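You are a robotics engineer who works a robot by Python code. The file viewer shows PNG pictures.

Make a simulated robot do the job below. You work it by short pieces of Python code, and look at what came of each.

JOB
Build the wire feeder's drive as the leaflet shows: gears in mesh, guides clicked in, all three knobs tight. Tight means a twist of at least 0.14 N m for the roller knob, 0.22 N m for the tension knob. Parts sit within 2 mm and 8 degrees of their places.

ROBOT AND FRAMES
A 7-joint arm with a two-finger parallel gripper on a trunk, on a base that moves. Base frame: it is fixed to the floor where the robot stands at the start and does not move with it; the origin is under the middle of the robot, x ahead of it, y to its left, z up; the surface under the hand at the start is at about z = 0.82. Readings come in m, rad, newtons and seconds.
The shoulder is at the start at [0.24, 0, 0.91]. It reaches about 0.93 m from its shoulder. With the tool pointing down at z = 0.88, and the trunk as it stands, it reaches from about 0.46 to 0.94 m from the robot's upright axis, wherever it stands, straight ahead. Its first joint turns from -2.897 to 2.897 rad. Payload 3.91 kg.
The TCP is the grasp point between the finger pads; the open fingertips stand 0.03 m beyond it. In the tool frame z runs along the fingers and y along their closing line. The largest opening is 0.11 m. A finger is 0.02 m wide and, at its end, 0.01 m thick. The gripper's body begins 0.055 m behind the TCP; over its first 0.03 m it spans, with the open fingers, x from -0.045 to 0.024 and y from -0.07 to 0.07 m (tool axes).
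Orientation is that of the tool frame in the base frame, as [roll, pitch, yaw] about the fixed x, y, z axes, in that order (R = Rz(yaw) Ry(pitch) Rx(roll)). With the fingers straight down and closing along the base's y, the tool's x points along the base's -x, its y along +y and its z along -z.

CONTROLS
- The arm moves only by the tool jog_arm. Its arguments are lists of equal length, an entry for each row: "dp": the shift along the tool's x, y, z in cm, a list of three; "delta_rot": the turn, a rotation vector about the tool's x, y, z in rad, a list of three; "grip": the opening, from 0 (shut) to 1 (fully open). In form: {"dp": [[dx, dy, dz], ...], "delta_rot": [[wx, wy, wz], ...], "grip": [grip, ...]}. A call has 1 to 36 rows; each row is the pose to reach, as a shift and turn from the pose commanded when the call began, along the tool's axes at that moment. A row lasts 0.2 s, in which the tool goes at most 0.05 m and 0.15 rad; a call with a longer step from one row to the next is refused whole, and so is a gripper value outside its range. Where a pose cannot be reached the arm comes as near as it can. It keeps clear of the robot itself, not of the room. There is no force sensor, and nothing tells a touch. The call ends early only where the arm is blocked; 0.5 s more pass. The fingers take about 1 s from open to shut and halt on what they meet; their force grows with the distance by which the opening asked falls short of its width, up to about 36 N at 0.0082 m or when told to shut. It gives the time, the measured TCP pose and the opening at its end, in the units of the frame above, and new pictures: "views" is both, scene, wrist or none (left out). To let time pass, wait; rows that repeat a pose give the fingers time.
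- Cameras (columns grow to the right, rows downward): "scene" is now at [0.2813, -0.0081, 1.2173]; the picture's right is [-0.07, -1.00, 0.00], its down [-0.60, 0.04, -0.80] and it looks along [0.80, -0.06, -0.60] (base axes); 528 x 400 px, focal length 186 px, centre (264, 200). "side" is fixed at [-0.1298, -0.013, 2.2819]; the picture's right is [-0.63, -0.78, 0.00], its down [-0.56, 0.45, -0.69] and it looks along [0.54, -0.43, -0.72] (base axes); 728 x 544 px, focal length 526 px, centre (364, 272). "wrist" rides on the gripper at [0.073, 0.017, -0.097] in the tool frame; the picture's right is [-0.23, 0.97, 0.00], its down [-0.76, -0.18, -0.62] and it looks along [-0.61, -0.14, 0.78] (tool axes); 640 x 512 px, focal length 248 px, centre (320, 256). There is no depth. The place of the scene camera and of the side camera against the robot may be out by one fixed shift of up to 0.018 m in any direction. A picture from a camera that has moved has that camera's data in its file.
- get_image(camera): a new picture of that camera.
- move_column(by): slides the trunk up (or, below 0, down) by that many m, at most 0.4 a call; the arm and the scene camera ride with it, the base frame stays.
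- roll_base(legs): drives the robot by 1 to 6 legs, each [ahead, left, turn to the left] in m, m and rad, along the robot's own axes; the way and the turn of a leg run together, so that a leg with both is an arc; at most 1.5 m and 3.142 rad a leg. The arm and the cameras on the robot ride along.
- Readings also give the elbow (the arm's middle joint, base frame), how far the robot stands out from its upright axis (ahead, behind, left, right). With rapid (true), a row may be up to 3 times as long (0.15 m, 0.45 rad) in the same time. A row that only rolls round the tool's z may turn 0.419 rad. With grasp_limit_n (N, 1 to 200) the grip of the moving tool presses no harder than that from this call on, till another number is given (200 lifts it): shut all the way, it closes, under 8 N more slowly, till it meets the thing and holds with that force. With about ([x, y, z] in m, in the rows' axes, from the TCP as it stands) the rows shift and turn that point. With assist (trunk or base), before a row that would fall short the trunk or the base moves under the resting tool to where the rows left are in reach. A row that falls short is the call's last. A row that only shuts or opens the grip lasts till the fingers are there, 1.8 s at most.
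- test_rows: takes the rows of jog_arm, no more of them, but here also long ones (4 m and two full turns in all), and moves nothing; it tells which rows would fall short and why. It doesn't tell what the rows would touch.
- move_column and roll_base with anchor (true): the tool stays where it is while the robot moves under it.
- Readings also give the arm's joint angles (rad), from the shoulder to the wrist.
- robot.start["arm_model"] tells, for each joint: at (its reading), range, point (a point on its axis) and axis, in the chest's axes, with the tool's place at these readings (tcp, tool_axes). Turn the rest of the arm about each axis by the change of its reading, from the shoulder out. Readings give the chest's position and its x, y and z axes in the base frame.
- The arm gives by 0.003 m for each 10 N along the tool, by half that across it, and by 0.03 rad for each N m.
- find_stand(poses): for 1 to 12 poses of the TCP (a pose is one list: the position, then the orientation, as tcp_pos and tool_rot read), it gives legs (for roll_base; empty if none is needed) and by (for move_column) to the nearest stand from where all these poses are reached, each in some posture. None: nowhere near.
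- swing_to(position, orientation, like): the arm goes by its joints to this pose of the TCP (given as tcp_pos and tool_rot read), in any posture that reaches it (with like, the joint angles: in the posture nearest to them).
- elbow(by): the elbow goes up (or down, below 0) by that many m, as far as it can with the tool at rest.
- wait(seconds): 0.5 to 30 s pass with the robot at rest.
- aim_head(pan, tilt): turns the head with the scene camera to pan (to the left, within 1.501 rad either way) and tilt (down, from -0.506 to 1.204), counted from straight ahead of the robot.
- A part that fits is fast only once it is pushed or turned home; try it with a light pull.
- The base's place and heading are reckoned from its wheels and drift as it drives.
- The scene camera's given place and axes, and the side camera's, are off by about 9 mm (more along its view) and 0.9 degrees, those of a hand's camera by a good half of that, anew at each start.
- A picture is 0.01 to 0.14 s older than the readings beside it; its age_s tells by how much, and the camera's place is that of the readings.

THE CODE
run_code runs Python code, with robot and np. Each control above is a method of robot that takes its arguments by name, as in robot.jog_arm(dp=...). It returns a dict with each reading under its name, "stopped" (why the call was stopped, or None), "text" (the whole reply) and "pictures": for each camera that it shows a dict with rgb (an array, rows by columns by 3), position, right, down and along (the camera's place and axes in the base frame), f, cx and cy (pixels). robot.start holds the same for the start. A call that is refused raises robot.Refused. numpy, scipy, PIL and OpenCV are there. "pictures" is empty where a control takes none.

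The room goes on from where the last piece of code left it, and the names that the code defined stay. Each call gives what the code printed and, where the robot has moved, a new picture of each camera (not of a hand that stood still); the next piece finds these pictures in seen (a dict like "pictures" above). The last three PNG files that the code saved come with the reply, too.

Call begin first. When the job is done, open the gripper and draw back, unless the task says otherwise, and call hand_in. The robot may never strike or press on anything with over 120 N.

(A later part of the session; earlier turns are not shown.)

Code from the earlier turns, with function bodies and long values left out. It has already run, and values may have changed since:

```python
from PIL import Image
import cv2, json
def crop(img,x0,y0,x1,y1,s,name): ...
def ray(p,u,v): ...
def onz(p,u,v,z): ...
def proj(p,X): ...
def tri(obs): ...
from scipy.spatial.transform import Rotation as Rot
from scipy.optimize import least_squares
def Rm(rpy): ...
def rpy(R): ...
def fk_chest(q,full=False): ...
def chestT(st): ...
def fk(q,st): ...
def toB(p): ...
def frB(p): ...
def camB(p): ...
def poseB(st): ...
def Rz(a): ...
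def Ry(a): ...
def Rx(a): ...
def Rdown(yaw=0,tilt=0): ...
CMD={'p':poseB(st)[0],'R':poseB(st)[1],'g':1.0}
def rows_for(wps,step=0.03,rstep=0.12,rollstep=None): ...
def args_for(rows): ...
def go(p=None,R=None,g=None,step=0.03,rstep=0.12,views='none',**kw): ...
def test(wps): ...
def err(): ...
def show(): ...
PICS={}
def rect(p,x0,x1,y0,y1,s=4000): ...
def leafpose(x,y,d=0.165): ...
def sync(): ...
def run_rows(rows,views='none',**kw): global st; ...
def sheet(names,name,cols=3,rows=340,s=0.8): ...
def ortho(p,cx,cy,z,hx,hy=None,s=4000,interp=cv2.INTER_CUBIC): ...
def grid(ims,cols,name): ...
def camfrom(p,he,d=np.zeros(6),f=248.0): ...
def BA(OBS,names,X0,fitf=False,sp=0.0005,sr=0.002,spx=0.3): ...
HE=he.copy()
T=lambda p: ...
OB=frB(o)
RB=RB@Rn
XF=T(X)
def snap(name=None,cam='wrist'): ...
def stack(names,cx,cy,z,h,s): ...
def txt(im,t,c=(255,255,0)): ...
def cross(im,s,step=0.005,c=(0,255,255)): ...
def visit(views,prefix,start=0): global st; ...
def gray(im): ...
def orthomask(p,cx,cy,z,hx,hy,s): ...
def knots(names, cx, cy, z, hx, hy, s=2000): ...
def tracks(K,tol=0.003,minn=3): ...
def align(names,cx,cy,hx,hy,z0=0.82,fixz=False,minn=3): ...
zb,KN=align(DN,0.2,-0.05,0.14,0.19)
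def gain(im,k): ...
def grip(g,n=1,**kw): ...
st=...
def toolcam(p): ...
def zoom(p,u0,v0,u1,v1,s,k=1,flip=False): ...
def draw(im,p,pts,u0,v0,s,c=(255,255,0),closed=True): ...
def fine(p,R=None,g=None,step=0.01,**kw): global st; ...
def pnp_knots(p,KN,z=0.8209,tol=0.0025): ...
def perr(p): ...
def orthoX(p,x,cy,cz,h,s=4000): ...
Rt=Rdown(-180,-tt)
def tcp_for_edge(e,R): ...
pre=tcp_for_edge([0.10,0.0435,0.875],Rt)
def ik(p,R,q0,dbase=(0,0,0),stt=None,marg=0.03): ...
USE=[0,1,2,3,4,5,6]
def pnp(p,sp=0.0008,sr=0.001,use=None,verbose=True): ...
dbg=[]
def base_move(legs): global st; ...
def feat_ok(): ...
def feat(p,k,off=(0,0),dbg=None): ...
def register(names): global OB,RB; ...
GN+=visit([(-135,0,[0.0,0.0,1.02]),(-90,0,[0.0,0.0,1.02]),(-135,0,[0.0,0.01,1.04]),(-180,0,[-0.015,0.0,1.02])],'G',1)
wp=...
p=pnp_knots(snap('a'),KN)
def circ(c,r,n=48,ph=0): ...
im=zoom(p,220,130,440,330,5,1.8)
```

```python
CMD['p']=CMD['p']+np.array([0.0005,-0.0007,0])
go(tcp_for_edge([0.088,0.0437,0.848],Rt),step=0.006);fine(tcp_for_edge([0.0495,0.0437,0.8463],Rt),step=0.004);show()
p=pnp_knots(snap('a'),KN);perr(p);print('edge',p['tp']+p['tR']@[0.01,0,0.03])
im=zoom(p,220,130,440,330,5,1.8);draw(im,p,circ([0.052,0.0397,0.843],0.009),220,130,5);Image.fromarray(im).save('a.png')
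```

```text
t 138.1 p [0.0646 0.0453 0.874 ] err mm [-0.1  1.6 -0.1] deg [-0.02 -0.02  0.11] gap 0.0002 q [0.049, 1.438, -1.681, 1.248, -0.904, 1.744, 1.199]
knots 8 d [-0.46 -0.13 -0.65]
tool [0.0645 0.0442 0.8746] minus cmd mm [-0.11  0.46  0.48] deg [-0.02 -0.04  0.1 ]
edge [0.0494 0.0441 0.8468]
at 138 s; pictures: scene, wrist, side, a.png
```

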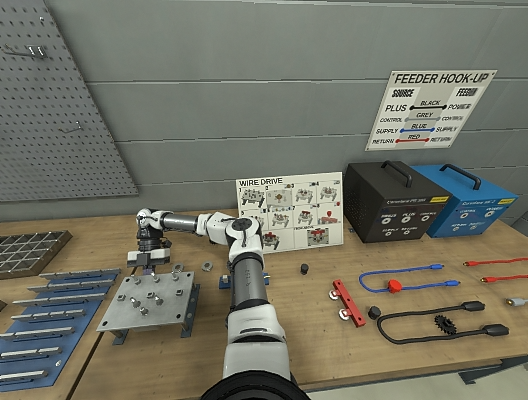

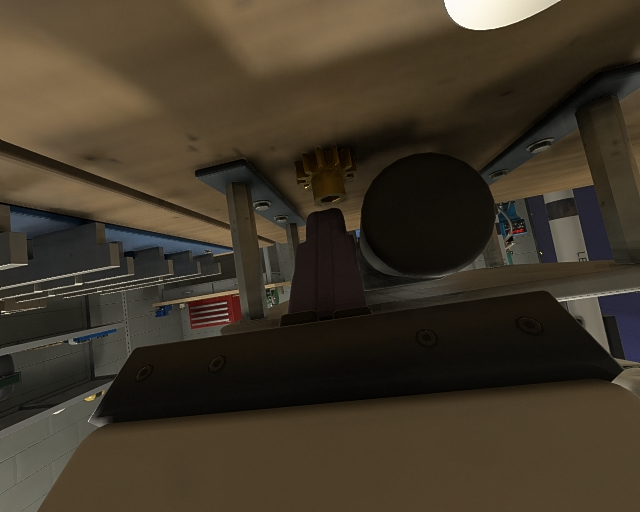

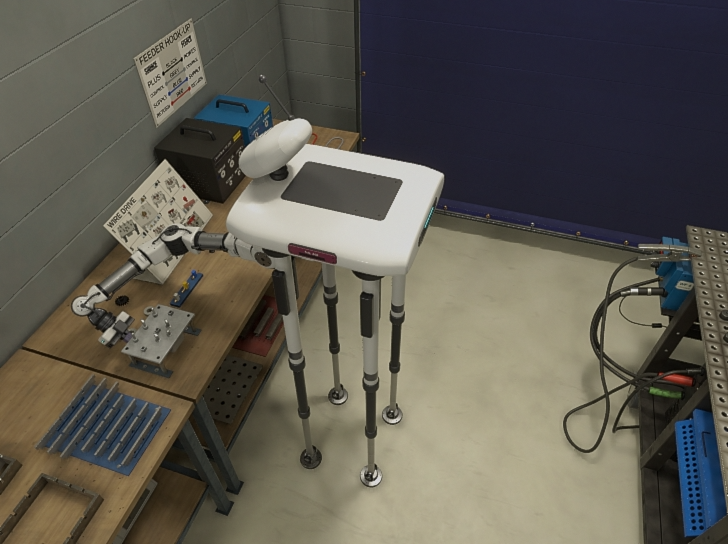

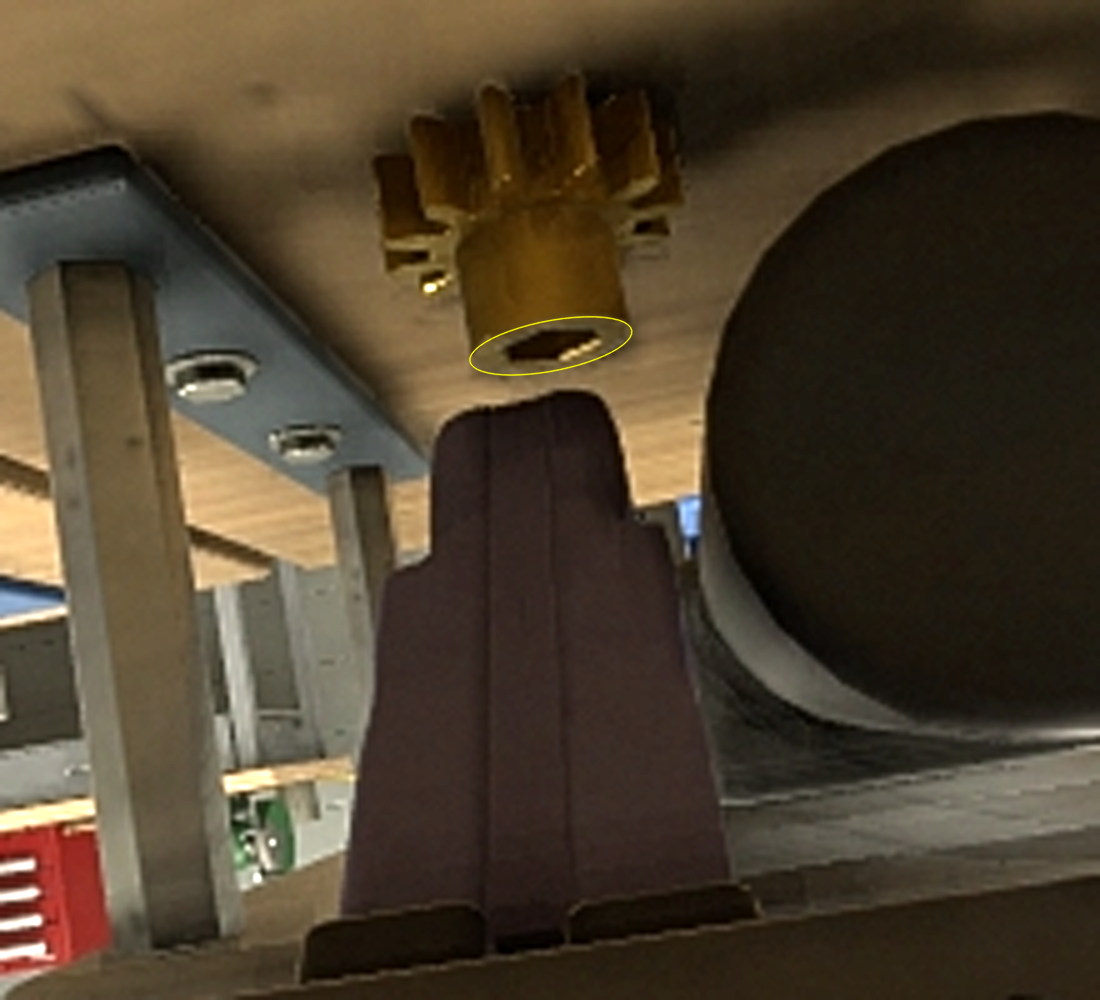

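```python
fine(tcp_for_edge([0.0495,0.0428,0.8413],Rt),step=0.0012);show();p1=snap('a')
fine(tcp_for_edge([0.0645,0.0428,0.8413],Rt),step=0.0015);show();p2=snap('a')
grid([zoom(p,260,130,400,260,5.5,2.2) for p in (p1,p2)],2,'a.png')
```

```text
t 139.8 p [0.0646 0.0447 0.8703] err mm [-0.   1.9  1.2] deg [0.02 0.04 0.18] gap 0.0002 q [0.047, 1.431, -1.684, 1.243, -0.908, 1.74, 1.194]
t 142.6 p [0.0791 0.0443 0.8685] err mm [-0.5  1.5 -0.6] deg [-0.02 -0.02  0.17] gap 0.0002 q [0.026, 1.433, -1.684, 1.175, -0.911, 1.768, 1.154]
at 143 s; pictures: scene, wrist, side, a.png
```

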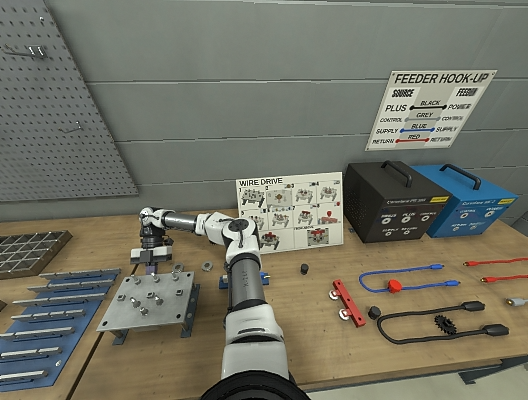

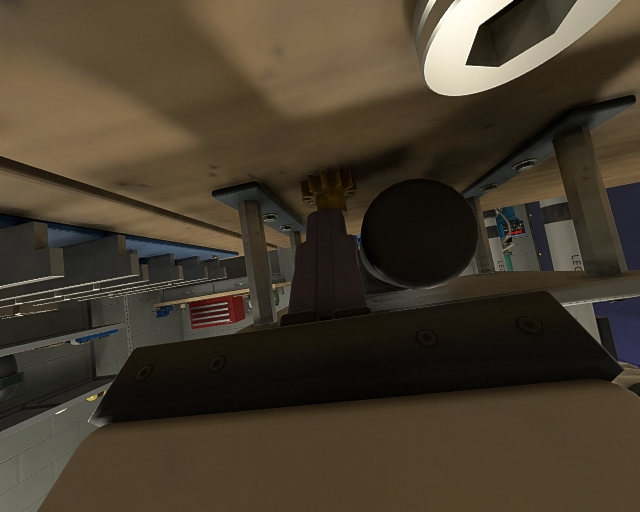

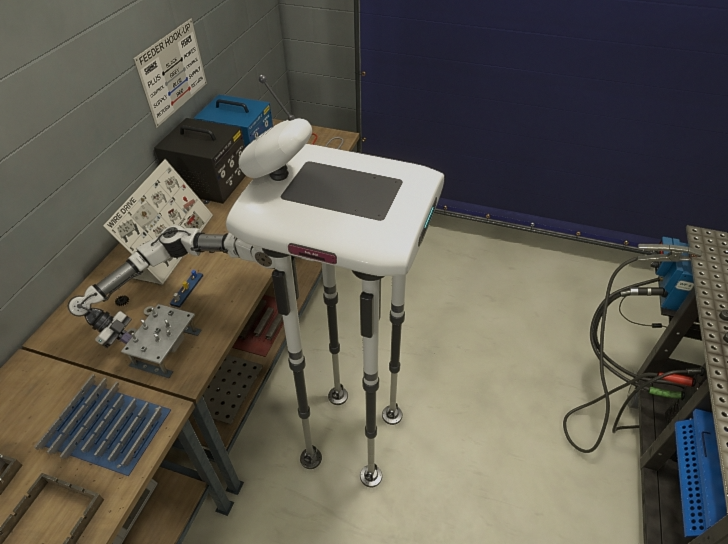

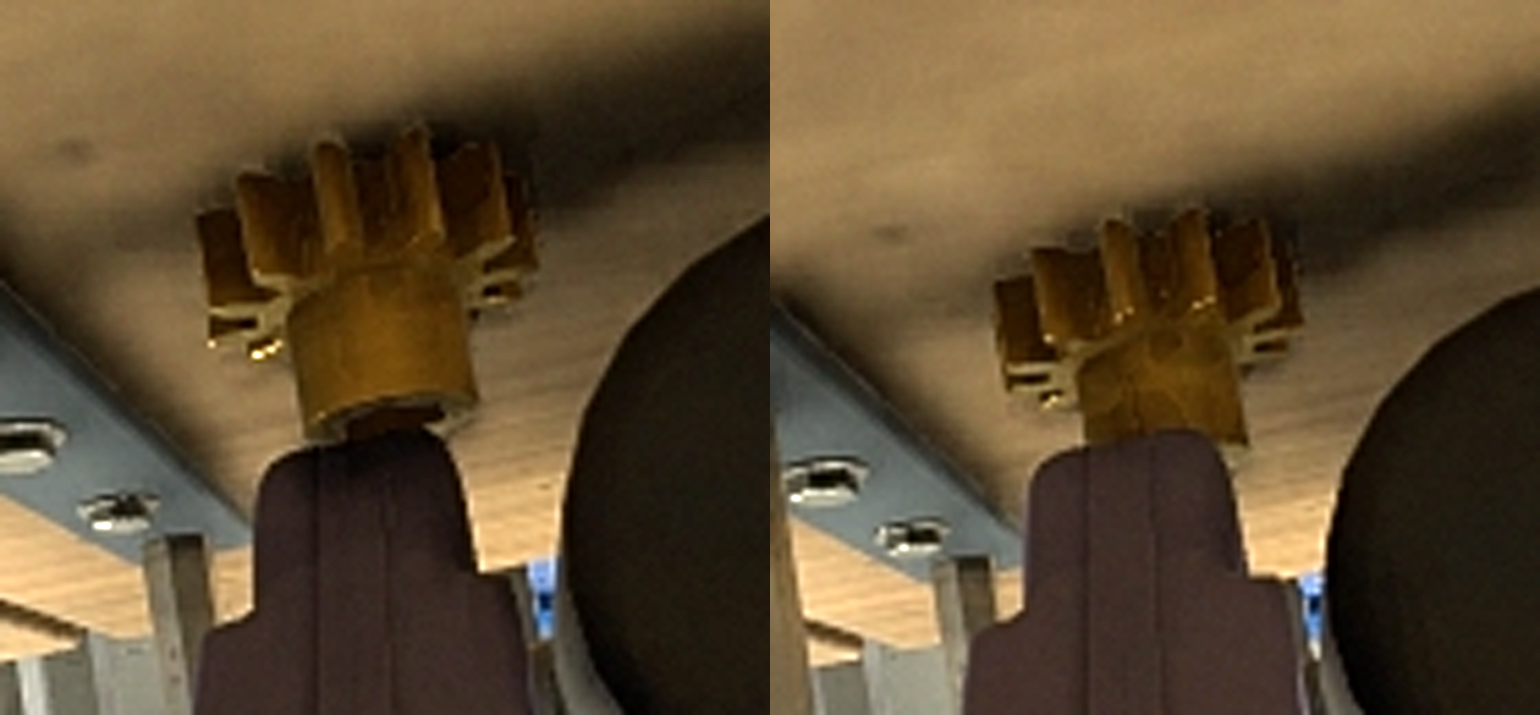

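```python
Rt=Rdown(-180,-50)
fine(tcp_for_edge([0.066,0.0428,0.8465],Rt),Rt,step=0.002)
fine(tcp_for_edge([0.0385,0.0428,0.8455],Rt),step=0.003);show();p0=snap('a')
fine(tcp_for_edge([0.0385,0.0428,0.840],Rt),step=0.0015);show();p1=snap('a')
fine(tcp_for_edge([0.0505,0.0428,0.840],Rt),step=0.0012);show();p2=snap('a')
grid([zoom(p,260,130,400,260,3.7,2.2) for p in (p0,p1,p2)],3,'a.png')
```

```text
t 146.9 p [0.0539 0.0449 0.8721] err mm [-1.2  2.1 -0.3] deg [-0.13  0.19  0.08] gap 0.0002 q [0.051, 1.417, -1.681, 1.25, -0.871, 1.758, 1.21]
t 148.6 p [0.0549 0.0442 0.8665] err mm [-0.1  1.4 -0.4] deg [-0.13  0.19  0.08] gap 0.0002 q [0.051, 1.41, -1.686, 1.244, -0.878, 1.756, 1.201]
t 151.3 p [0.066  0.0436 0.8667] err mm [-1.   0.8 -0.2] deg [-0.13  0.19  0.08] gap 0.0002 q [0.03, 1.412, -1.682, 1.187, -0.878, 1.78, 1.171]
at 151 s; pictures: scene, wrist, side, a.png
```

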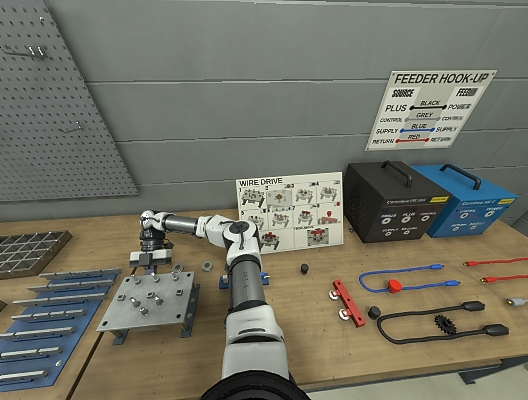

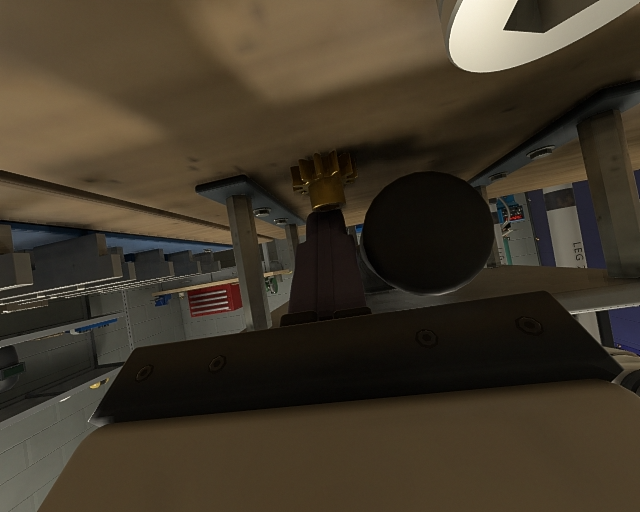

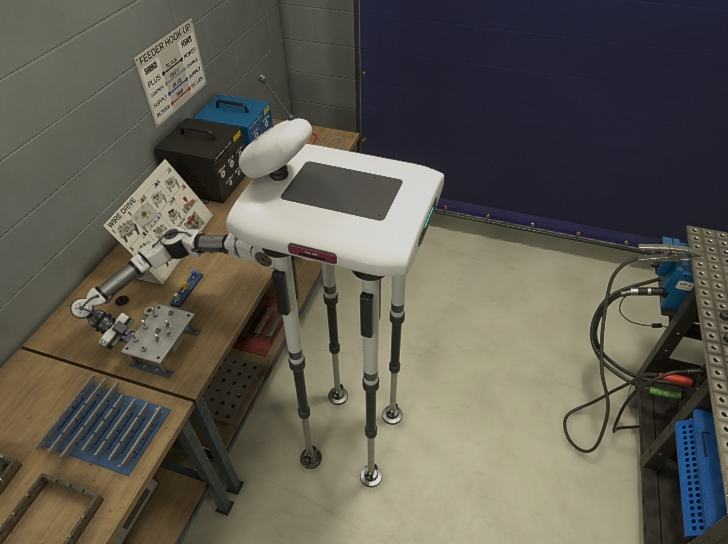

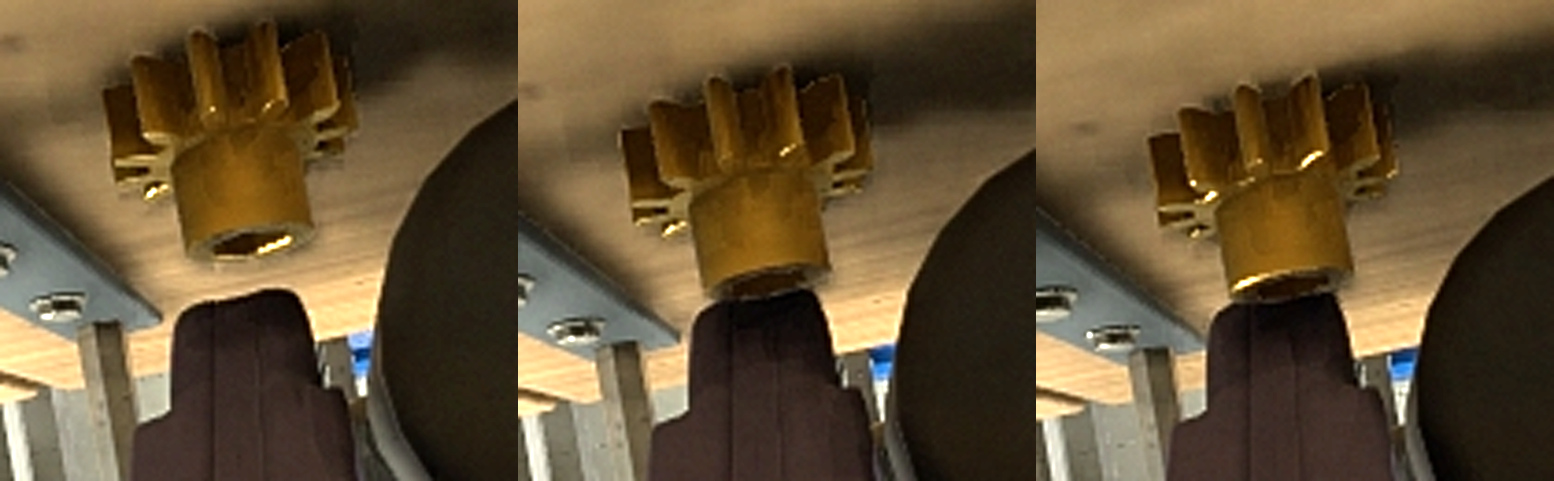

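```python
print(test([(tcp_for_edge([0.113,0.0428,0.840],Rt),None,None)]))
fine(tcp_for_edge([0.080,0.0428,0.8395],Rt),step=0.002);show();p1=snap('a')
Image.fromarray(zoom(p1,260,130,400,260,5,2.2)).save('a.png')
```

```text
every row is in reach
t 155.1 p [0.0965 0.0431 0.8662] err mm [-0.   0.3 -0.2] deg [-0.13  0.19  0.08] gap 0.0002 q [-0.026, 1.417, -1.681, 1.031, -0.885, 1.845, 1.091]
at 155 s; pictures: scene, wrist, side, a.png
```

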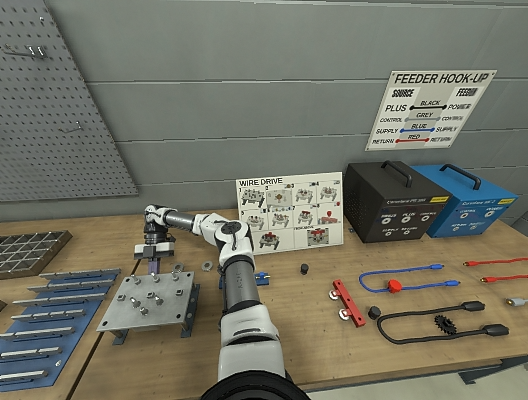

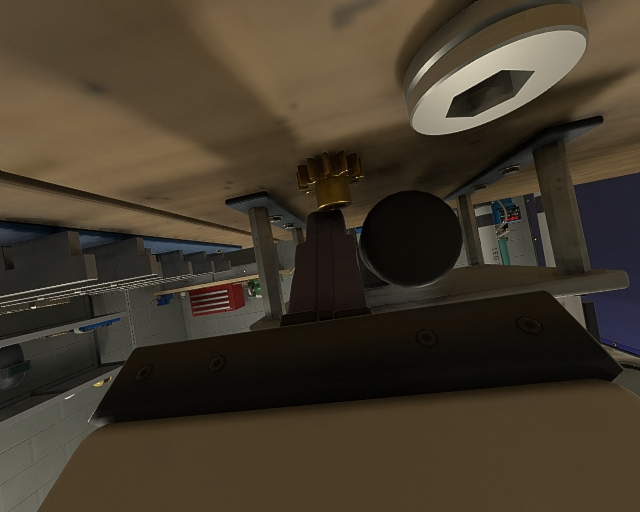

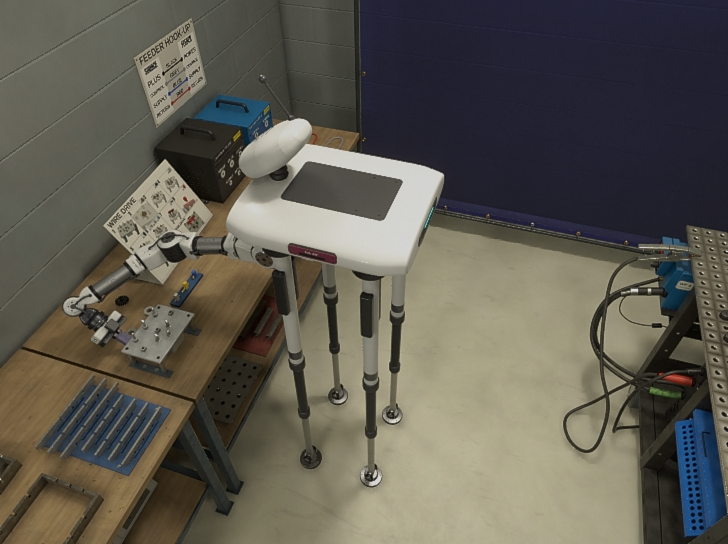

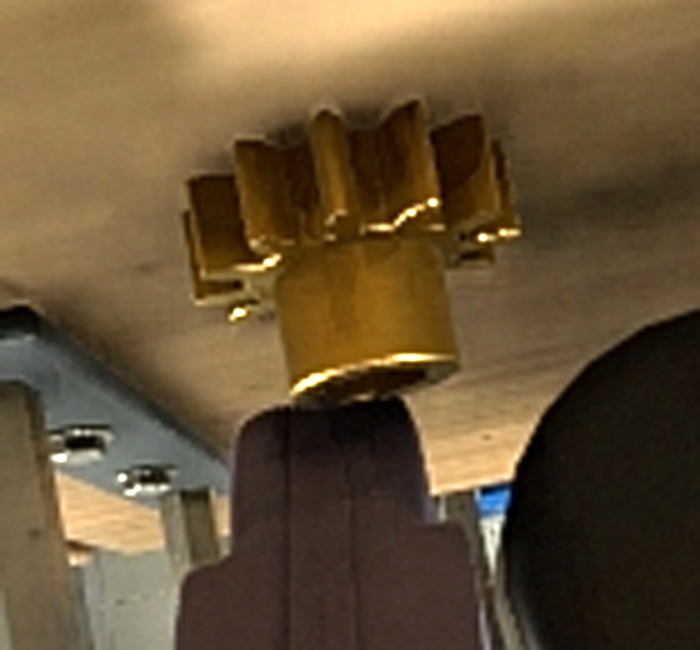

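```python
go(tcp_for_edge([0.078,0.0428,0.840],Rt),step=0.002);go(tcp_for_edge([0.078,0.038,0.840],Rt),step=0.002)
fine(tcp_for_edge([0.095,0.038,0.8395],Rt),step=0.002);p0=snap('a')
fine(tcp_for_edge([0.114,0.039,0.8395],Rt),step=0.002);p1=snap('a');show()
go(tcp_for_edge([0.112,0.039,0.852],Rt),step=0.004)
go([0.135,0.04,0.92],Rdown(-180,-25),step=0.015);go([0.13,0.04,0.93],Rdown(-180),0.45)
HN=visit([(-180,0,[0.125,0.04,0.92]),(-150,0,[0.125,0.04,0.93]),(-180,0,[0.105,0.035,0.985])],'H')
for n in HN: PICS[n]=pnp_knots(PICS[n],KN)
grid([zoom(p,260,130,400,260,3.7,2.2) for p in (p0,p1)],2,'b.png')
grid([txt(cross(gain(ortho(PICS[n],0.126,0.038,z,0.025,s=8000),1.3),8000),str(z)) for z in (0.831,0.843) for n in HN],3,'a.png')
```

```text
t 162.2 p [0.1295 0.0408 0.8674] err mm [-1.1  1.8  1. ] deg [-0.13  0.19  0.08] gap 0.0002 q [-0.105, 1.424, -1.681, 0.819, -0.901, 1.929, 0.979]
t 166.9 p [0.1241 0.0419 0.9213] err mm [-0.9  1.9  1.3] deg [-0.09  0.06  0.15] gap 0.0499 q [0.145, 1.766, -1.74, 1.649, -1.386, 1.391, 1.445]
t 168.7 p [0.1236 0.042  0.9292] err mm [-1.4  2.  -0.8] deg [-0.08 -0.05  0.28] gap 0.0499 q [0.15, 1.754, -1.705, 1.649, -1.395, 1.426, 0.923]
t 170.6 p [0.1037 0.0372 0.9853] err mm [-1.3  2.2  0.3] deg [ 0.03 -0.11  0.09] gap 0.0499 q [0.183, 1.866, -1.653, 1.712, -1.292, 1.45, 1.475]
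knots 13 d [ 0.38 -0.4   0.33]
knots 16 d [2.  0.8 0.2]
knots 19 d [ 1.53 -0.61  0.61]
at 171 s; pictures: scene, wrist, side, b.png, a.png
```

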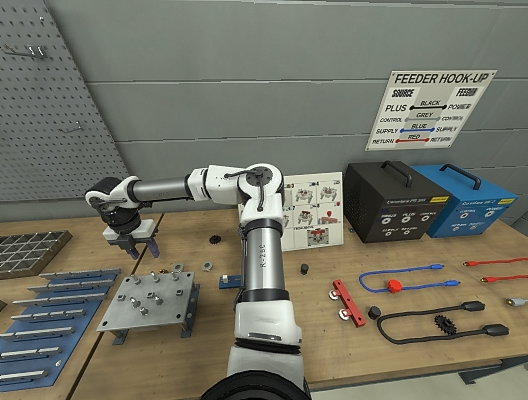

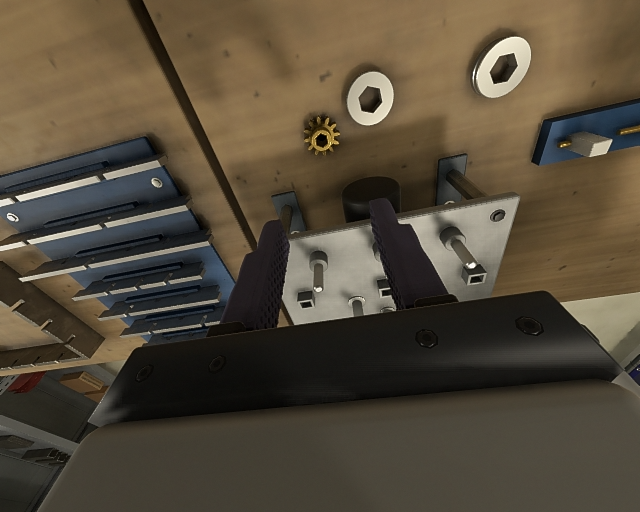

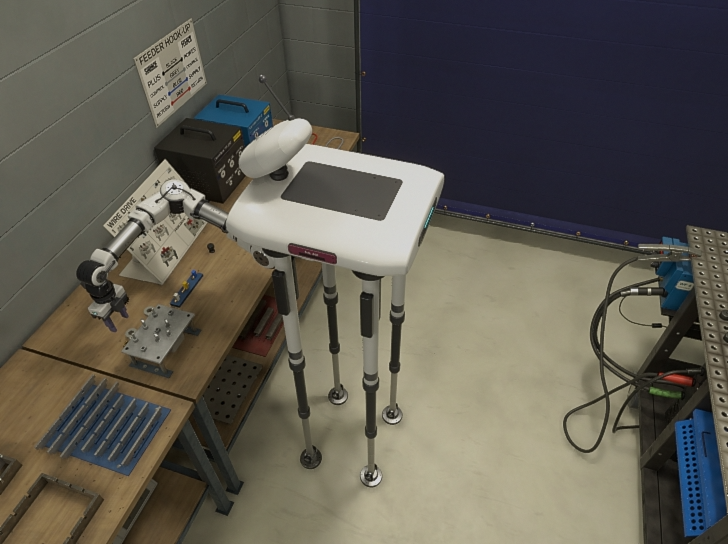

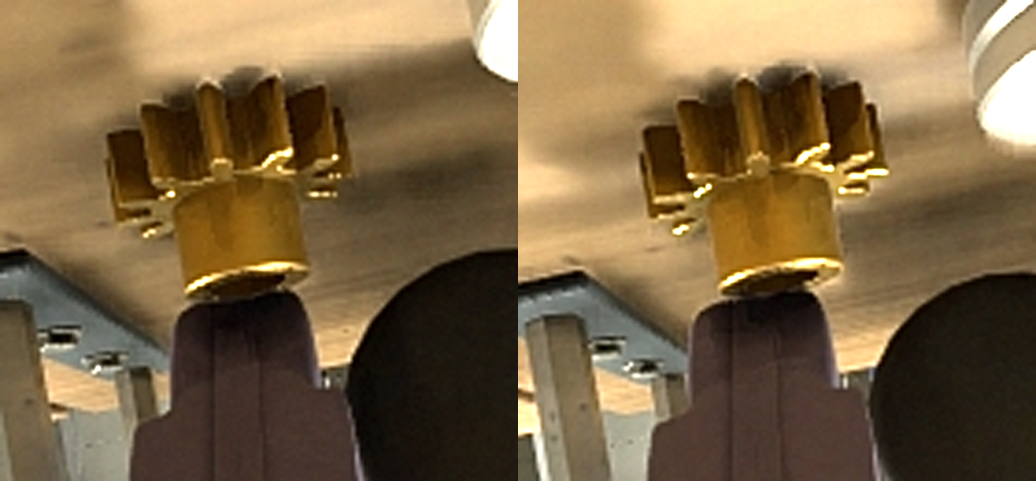

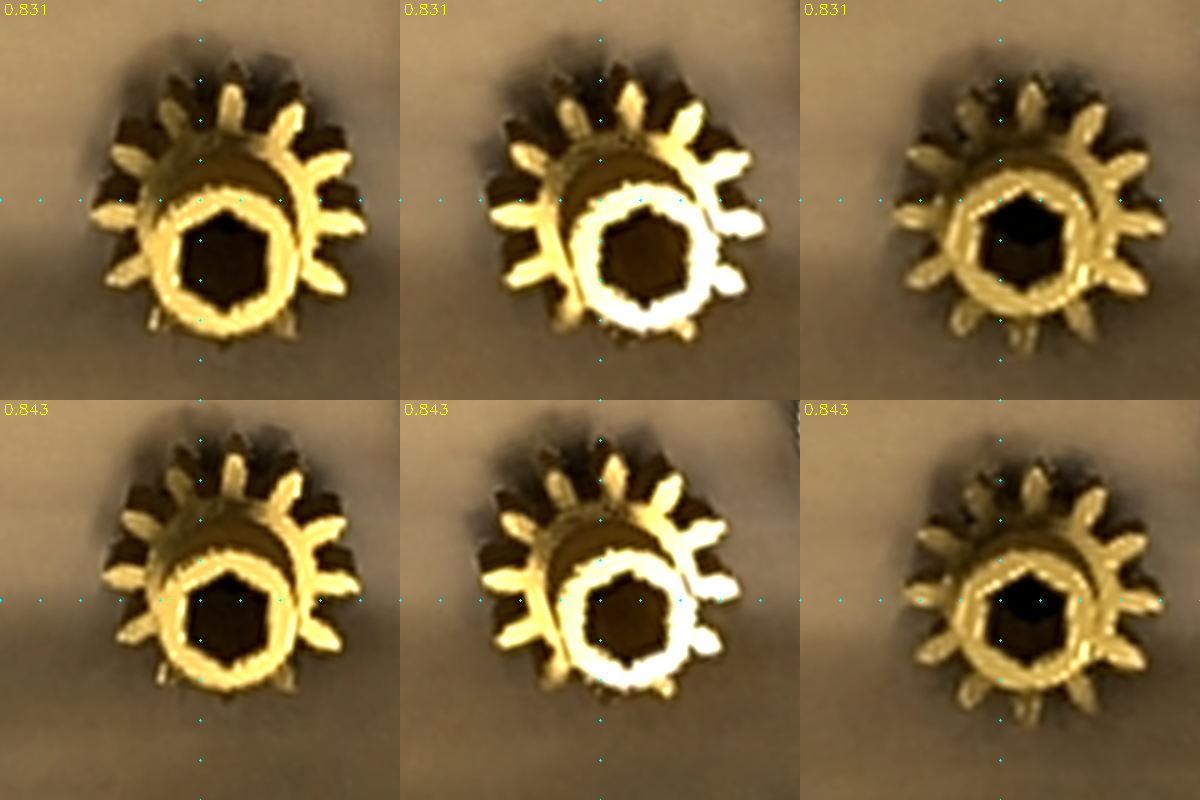

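```python
PP=np.array([0.1236,0.0346])
go([*PP,0.90],Rdown(-182.3),0.27)
fine([*PP,0.880],step=0.005);p0=pnp_knots(snap('a0'),KN);perr(p0)
def ov(p,c,z,r,u0=260,v0=170,w=140,h=130,s=5,k=1.5):
    im=zoom(p,u0,v0,u0+w,v0+h,s,k);draw(im,p,circ([*c,z],r),u0,v0,s);return im
Image.fromarray(ov(p0,PP,0.843,0.009)).save('a.png')
```

```text
knots 13 d [1.07 0.2  0.69]
tool [0.1242 0.0357 0.8802] minus cmd mm [0.58 1.06 0.2 ] deg [-0.04  0.18  0.11]
at 173 s; pictures: scene, wrist, side, a.png
```

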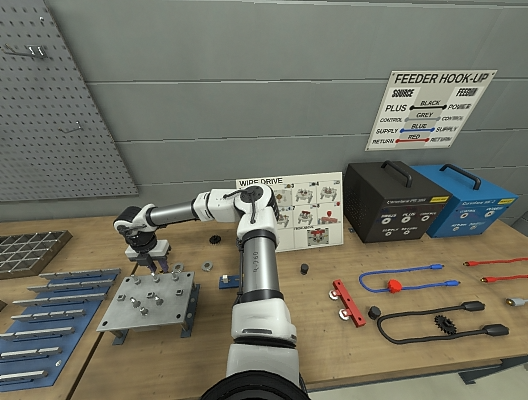

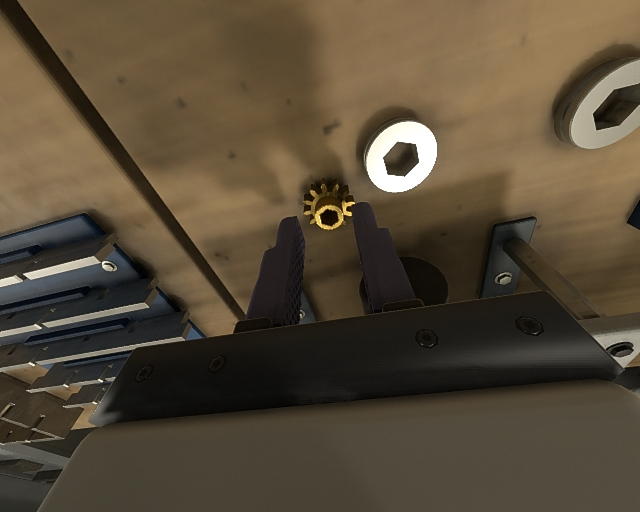

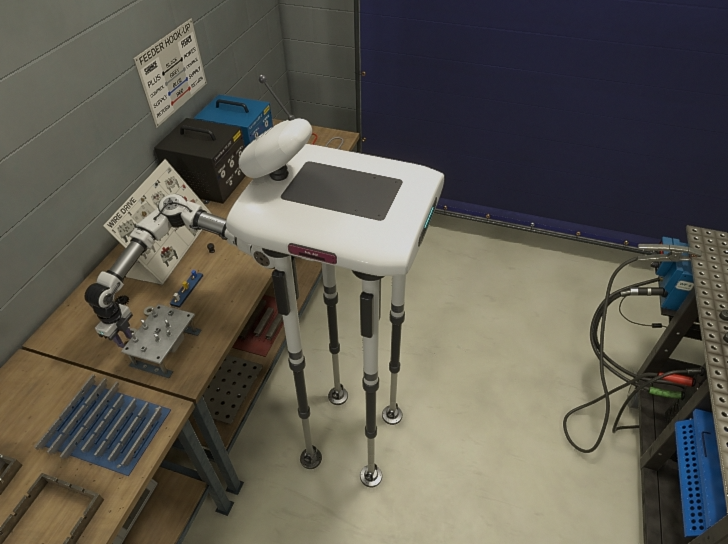

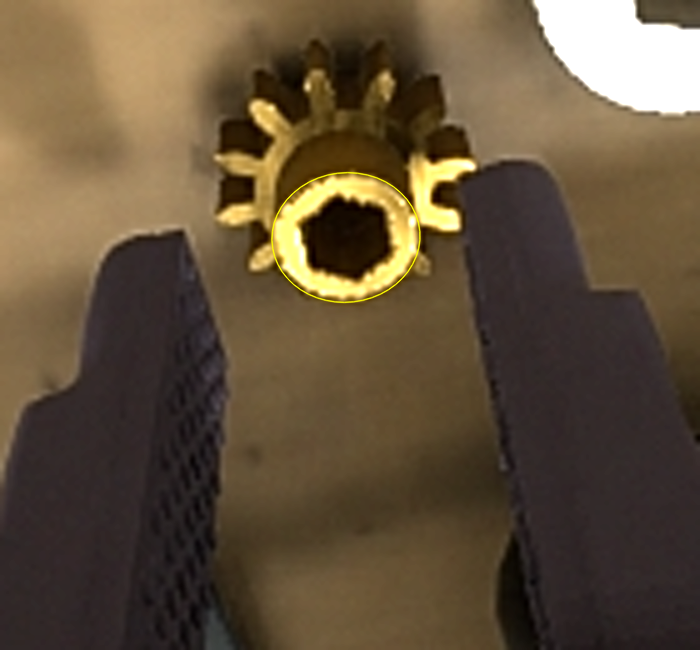

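```python
CMD['p']=CMD['p']+np.array([0.0005,0.0009,0.0002])
fine([*PP,0.863],step=0.002);p0=pnp_knots(snap('a0'),KN);perr(p0)
def goldfrac(p,c,z):
    im=ortho(p,c[0],c[1],z,0.009,s=2000).astype(float);return ((im[...,0]>2.0*im[...,2])&(im[...,0]>60)).mean()
print(goldfrac(p0,PP,0.843))
if goldfrac(p0,PP,0.843)>0.25:
    grip(0.0,grasp_limit_n=25);st=robot.wait(seconds=0.5);show();p1=pnp_knots(snap('a1'),KN);perr(p1)
    fine([*PP,0.89],step=0.004);show();p2=snap('a2')
    grid([ov(p0,PP,0.843,0.009,s=3.7),ov(p1,PP,0.843,0.009,s=3.7),ov(p2,PP,0.87,0.009,s=3.7)],3,'a.png')
```

```text
knots 12 d [-0.5  -0.65  1.19]
tool [0.1222 0.0341 0.8639] minus cmd mm [-1.36 -0.5   0.85] deg [-0.08  0.18  0.08]
0.5123456790123457
t 177.6 p [0.1227 0.0349 0.8628] err mm [-0.9  0.3 -0.2] deg [-0.2   0.24  0.04] gap 0.0169 q [0.143, 1.707, -1.833, 1.662, -1.45, 1.302, 1.499]
knots 14 d [-0.45 -0.71  1.3 ]
tool [0.1223 0.034  0.864 ] minus cmd mm [-1.31 -0.58  0.95] deg [-0.06  0.19  0.14]
t 179.9 p [0.123  0.034  0.8893] err mm [-0.6 -0.6 -0.7] deg [-0.08  0.23  0.04] gap 0.0169 q [0.154, 1.744, -1.796, 1.667, -1.412, 1.333, 1.492]
at 180 s; pictures: scene, wrist, side, a.png
```

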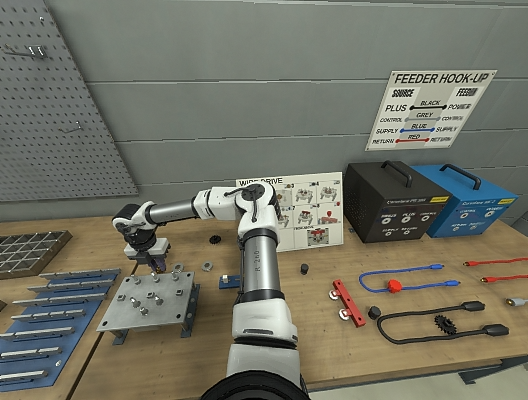

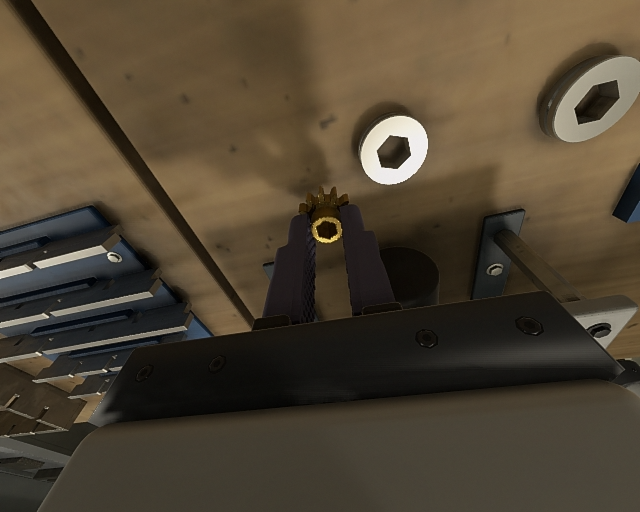

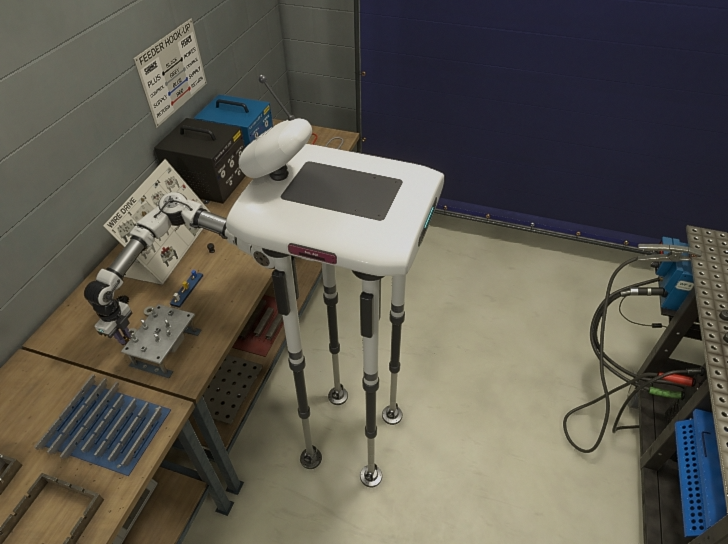

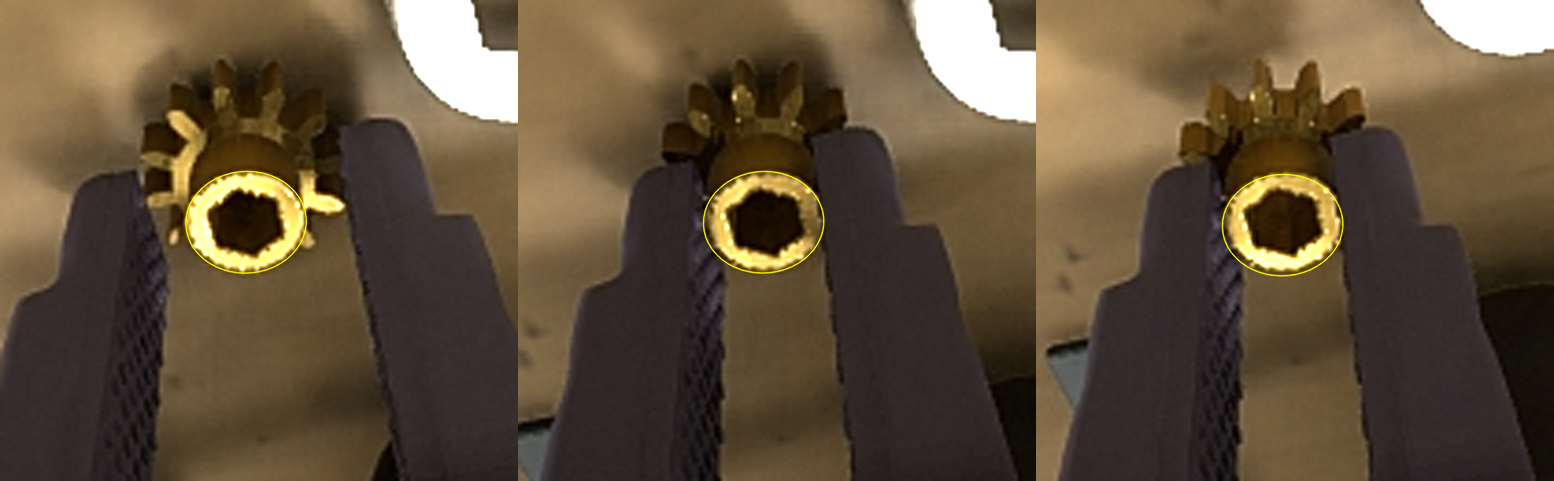

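```python
from scipy.ndimage import map_coordinates, gaussian_filter1d
FL=np.diag([1.,-1,-1])
def handcam(p):
    q=toolcam(p)
    for k in ('position','right','down','along'): q[k]=FL@q[k]
    return q
def poly(r,n,ang=0,m=10,trim=0.18):
    a=np.radians(ang+360/n*np.arange(n));V=np.c_[np.cos(a),np.sin(a)]*r;P=[];N=[]
    for i in range(n):
        A,B=V[i],V[(i+1)%n];nr=(A+B)/np.linalg.norm(A+B)
        for t in np.linspace(trim,1-trim,m): P.append(A+(B-A)*t);N.append(nr)
    return np.array(P),np.array(N)
def ring(r,a0=0,a1=360,m=72):
    a=np.radians(np.linspace(a0,a1,m,endpoint=False));N=np.c_[np.cos(a),np.sin(a)];return N*r,N
def fitshape(p,shape,c,z,ang=0,pol=0,rng=0.0012,fitang=True,chan=None,iters=4,log=False):
    P,N=shape;g=gray(p['rgb']) if chan is None else chan(p['rgb'].astype(float))
    if log: g=np.log(g+6)
    x=np.array([c[0],c[1],np.radians(ang),0.]);t=np.linspace(-rng,rng,49)
    for it in range(iters):
        Rr=Rz(x[2])[:2,:2];Nn=N@Rr.T;Pp=P@Rr.T;Q=Pp+x[:2]+Nn*x[3]
        S=Q[:,None]+Nn[:,None]*t[None,:,None];uv=proj(p,np.concatenate([S,np.full(S.shape[:2]+(1,),z)],-1))-0.5
        pr=map_coordinates(g,[uv[...,1],uv[...,0]],order=3,mode='nearest');d=np.gradient(gaussian_filter1d(pr,2,axis=1),axis=1);d=abs(d) if pol==0 else d*pol
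        k=d[:,2:-2].argmax(1)+2;off=t[k];w=np.sqrt(np.maximum(d[np.arange(len(k)),k],0));w=np.minimum(w/np.median(w),1.2)
        J=np.c_[Nn,(Pp[:,0]*Nn[:,1]-Pp[:,1]*Nn[:,0])*(1 if fitang else 0),np.ones(len(P))]
        ww=w.copy()
        for _ in range(6):
            dx=np.linalg.lstsq(J*ww[:,None],off*ww,rcond=None)[0];r=off-J@dx;ww=w/np.sqrt(1+(r/0.00015)**2)
        x+=dx
    return dict(c=x[:2].copy(),ang=round(float(np.degrees(x[2])),2),grow=round(x[3]*1000,2),res=round(float(np.median(abs(r)))*1000,3))
go([*PP,1.0],step=0.02);go([-0.0423,0,1.0],Rdown(-180),step=0.03);fine([-0.0423,0,0.99]);p=pnp(snap('a'));perr(p)
h=handcam(p);F=fitshape(h,poly(0.0058,6),[0.0013,0],-0.021,pol=1);print(F);print(fitshape(h,ring(0.0087),[0.0013,0],-0.021,pol=-1,fitang=False))
for n in ['C1','C4','C5','C6','C7','C9','C11','G1']: print(n,fitshape(PICS[n],poly(0.0048,6),[-0.0423,0],0.9335,pol=0,rng=0.0006))
grid([cross(gain(ortho(h,0,0,z,0.022,s=12000),1.5),12000) for z in (-0.021,-0.033,-0.043)],3,'a.png')
```

```text
feat [0, 4, 5, 6] rms 0.19 d [0.89 0.36 0.55] [ 0.06 -0.04  0.03]
tool [-0.0437  0.0002  0.99  ] minus cmd mm [-1.44  0.21  0.03] deg [-0.09  0.11 -0.05]
{'c': array([0.002 , 0.0002]), 'ang': 5.3, 'grow': np.float64(0.45), 'res': 0.186}
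{'c': array([-0.0002,  0.0005]), 'ang': 0.0, 'grow': np.float64(-0.38), 'res': 0.364}
C1 {'c': array([-0.0419,  0.0001]), 'ang': -0.37, 'grow': np.float64(-0.15), 'res': 0.088}
C4 {'c': array([-0.0419,  0.0001]), 'ang': 2.59, 'grow': np.float64(-0.12), 'res': 0.111}
C5 {'c': array([-0.0421,  0.0001]), 'ang': 1.04, 'grow': np.float64(-0.41), 'res': 0.099}
C6 {'c': array([-0.0419,  0.0001]), 'ang': -0.65, 'grow': np.float64(-0.57), 'res': 0.125}
C7 {'c': array([-0.0419, -0.0001]), 'ang': 5.03, 'grow': np.float64(-0.52), 'res': 0.186}
C9 {'c': array([-0.0426, -0.0001]), 'ang': 1.44, 'grow': np.float64(-0.36), 'res': 0.086}
C11 {'c': array([-0.0428, -0.0003]), 'ang': 2.82, 'grow': np.float64(-0.34), 'res': 0.097}
G1 {'c': array([-0.0416,  0.0002]), 'ang': 1.08, 'grow': np.float64(-0.49), 'res': 0.104}
at 184 s; pictures: scene, wrist, side, a.png
```

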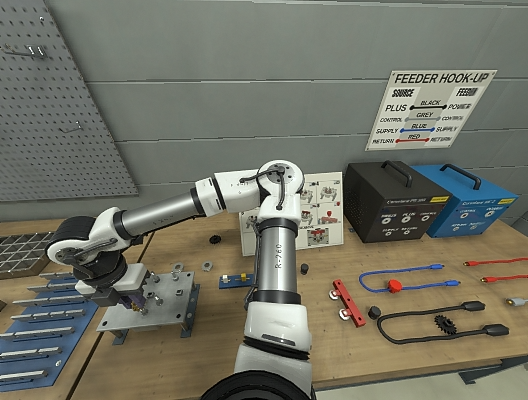

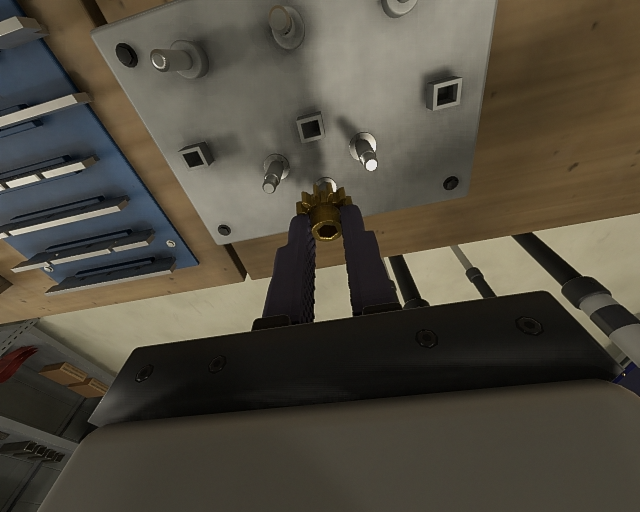

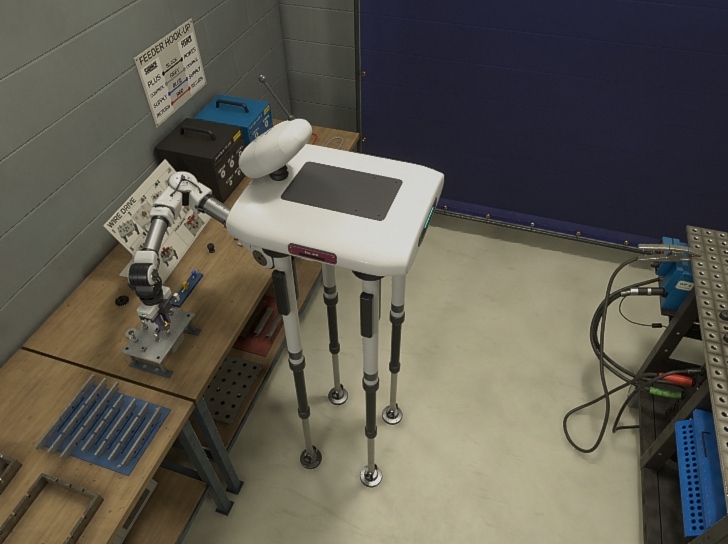

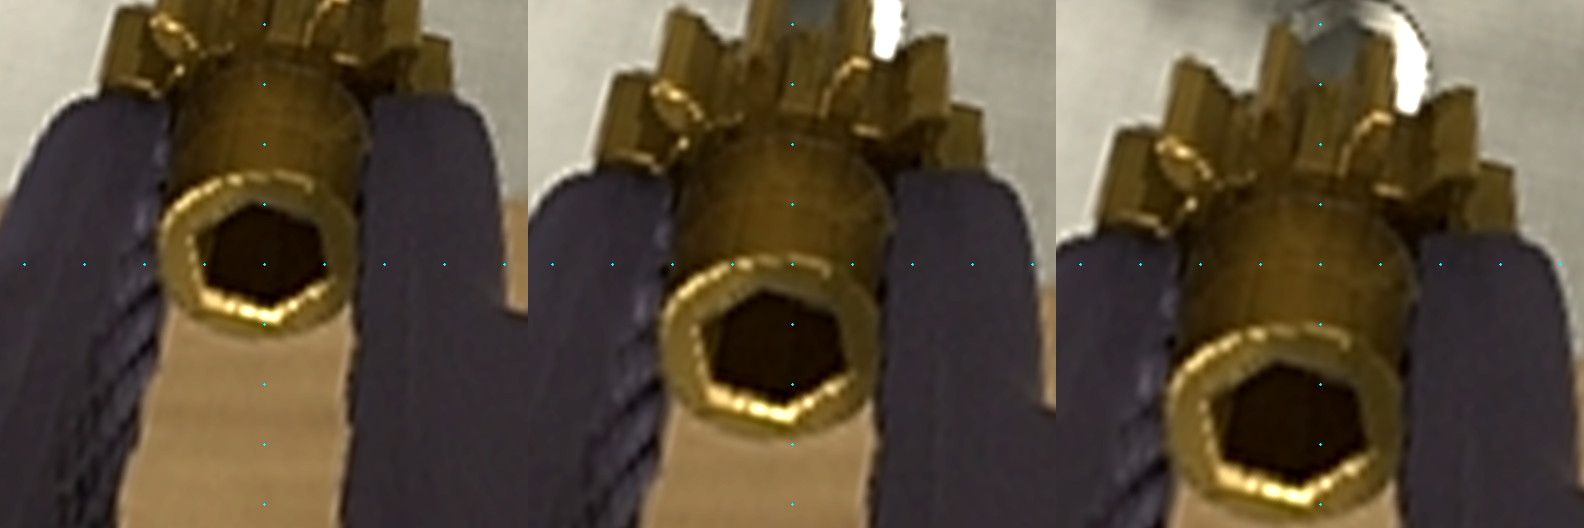

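```python
go([-0.0423,0,1.03],step=0.02);go([0.16,0.06,1.03],step=0.03);go([0.16,0.06,0.885],step=0.02)
Rq=Rdown(-180,0)
fine([0.16,0.06,0.872],step=0.003);p0=snap('a0')
grip(0.0,grasp_limit_n=8)
fine([0.16,0.06,0.8645],step=0.0012);p1=snap('a1');show()
grip(0.27);st=robot.wait(seconds=0.5);p2=pnp_knots(snap('a2'),KN);perr(p2)
grid([ov(q,[0.16,0.06],0.843,0.009,s=3.7) for q in (p0,p1,p2)],3,'a.png')
```

```text
t 193.9 p [0.16   0.0606 0.8662] err mm [0.  0.6 1.7] deg [-0.26  0.11 -0.08] gap 0.0174 q [0.065, 1.623, -1.754, 1.463, -1.497, 1.4, 1.365]
knots 16 d [0.79 0.27 0.91]
tool [0.1594 0.0599 0.8649] minus cmd mm [-0.57 -0.13  0.39] deg [-0.22  0.1  -0.06]
at 195 s; pictures: scene, wrist, side, a.png
```

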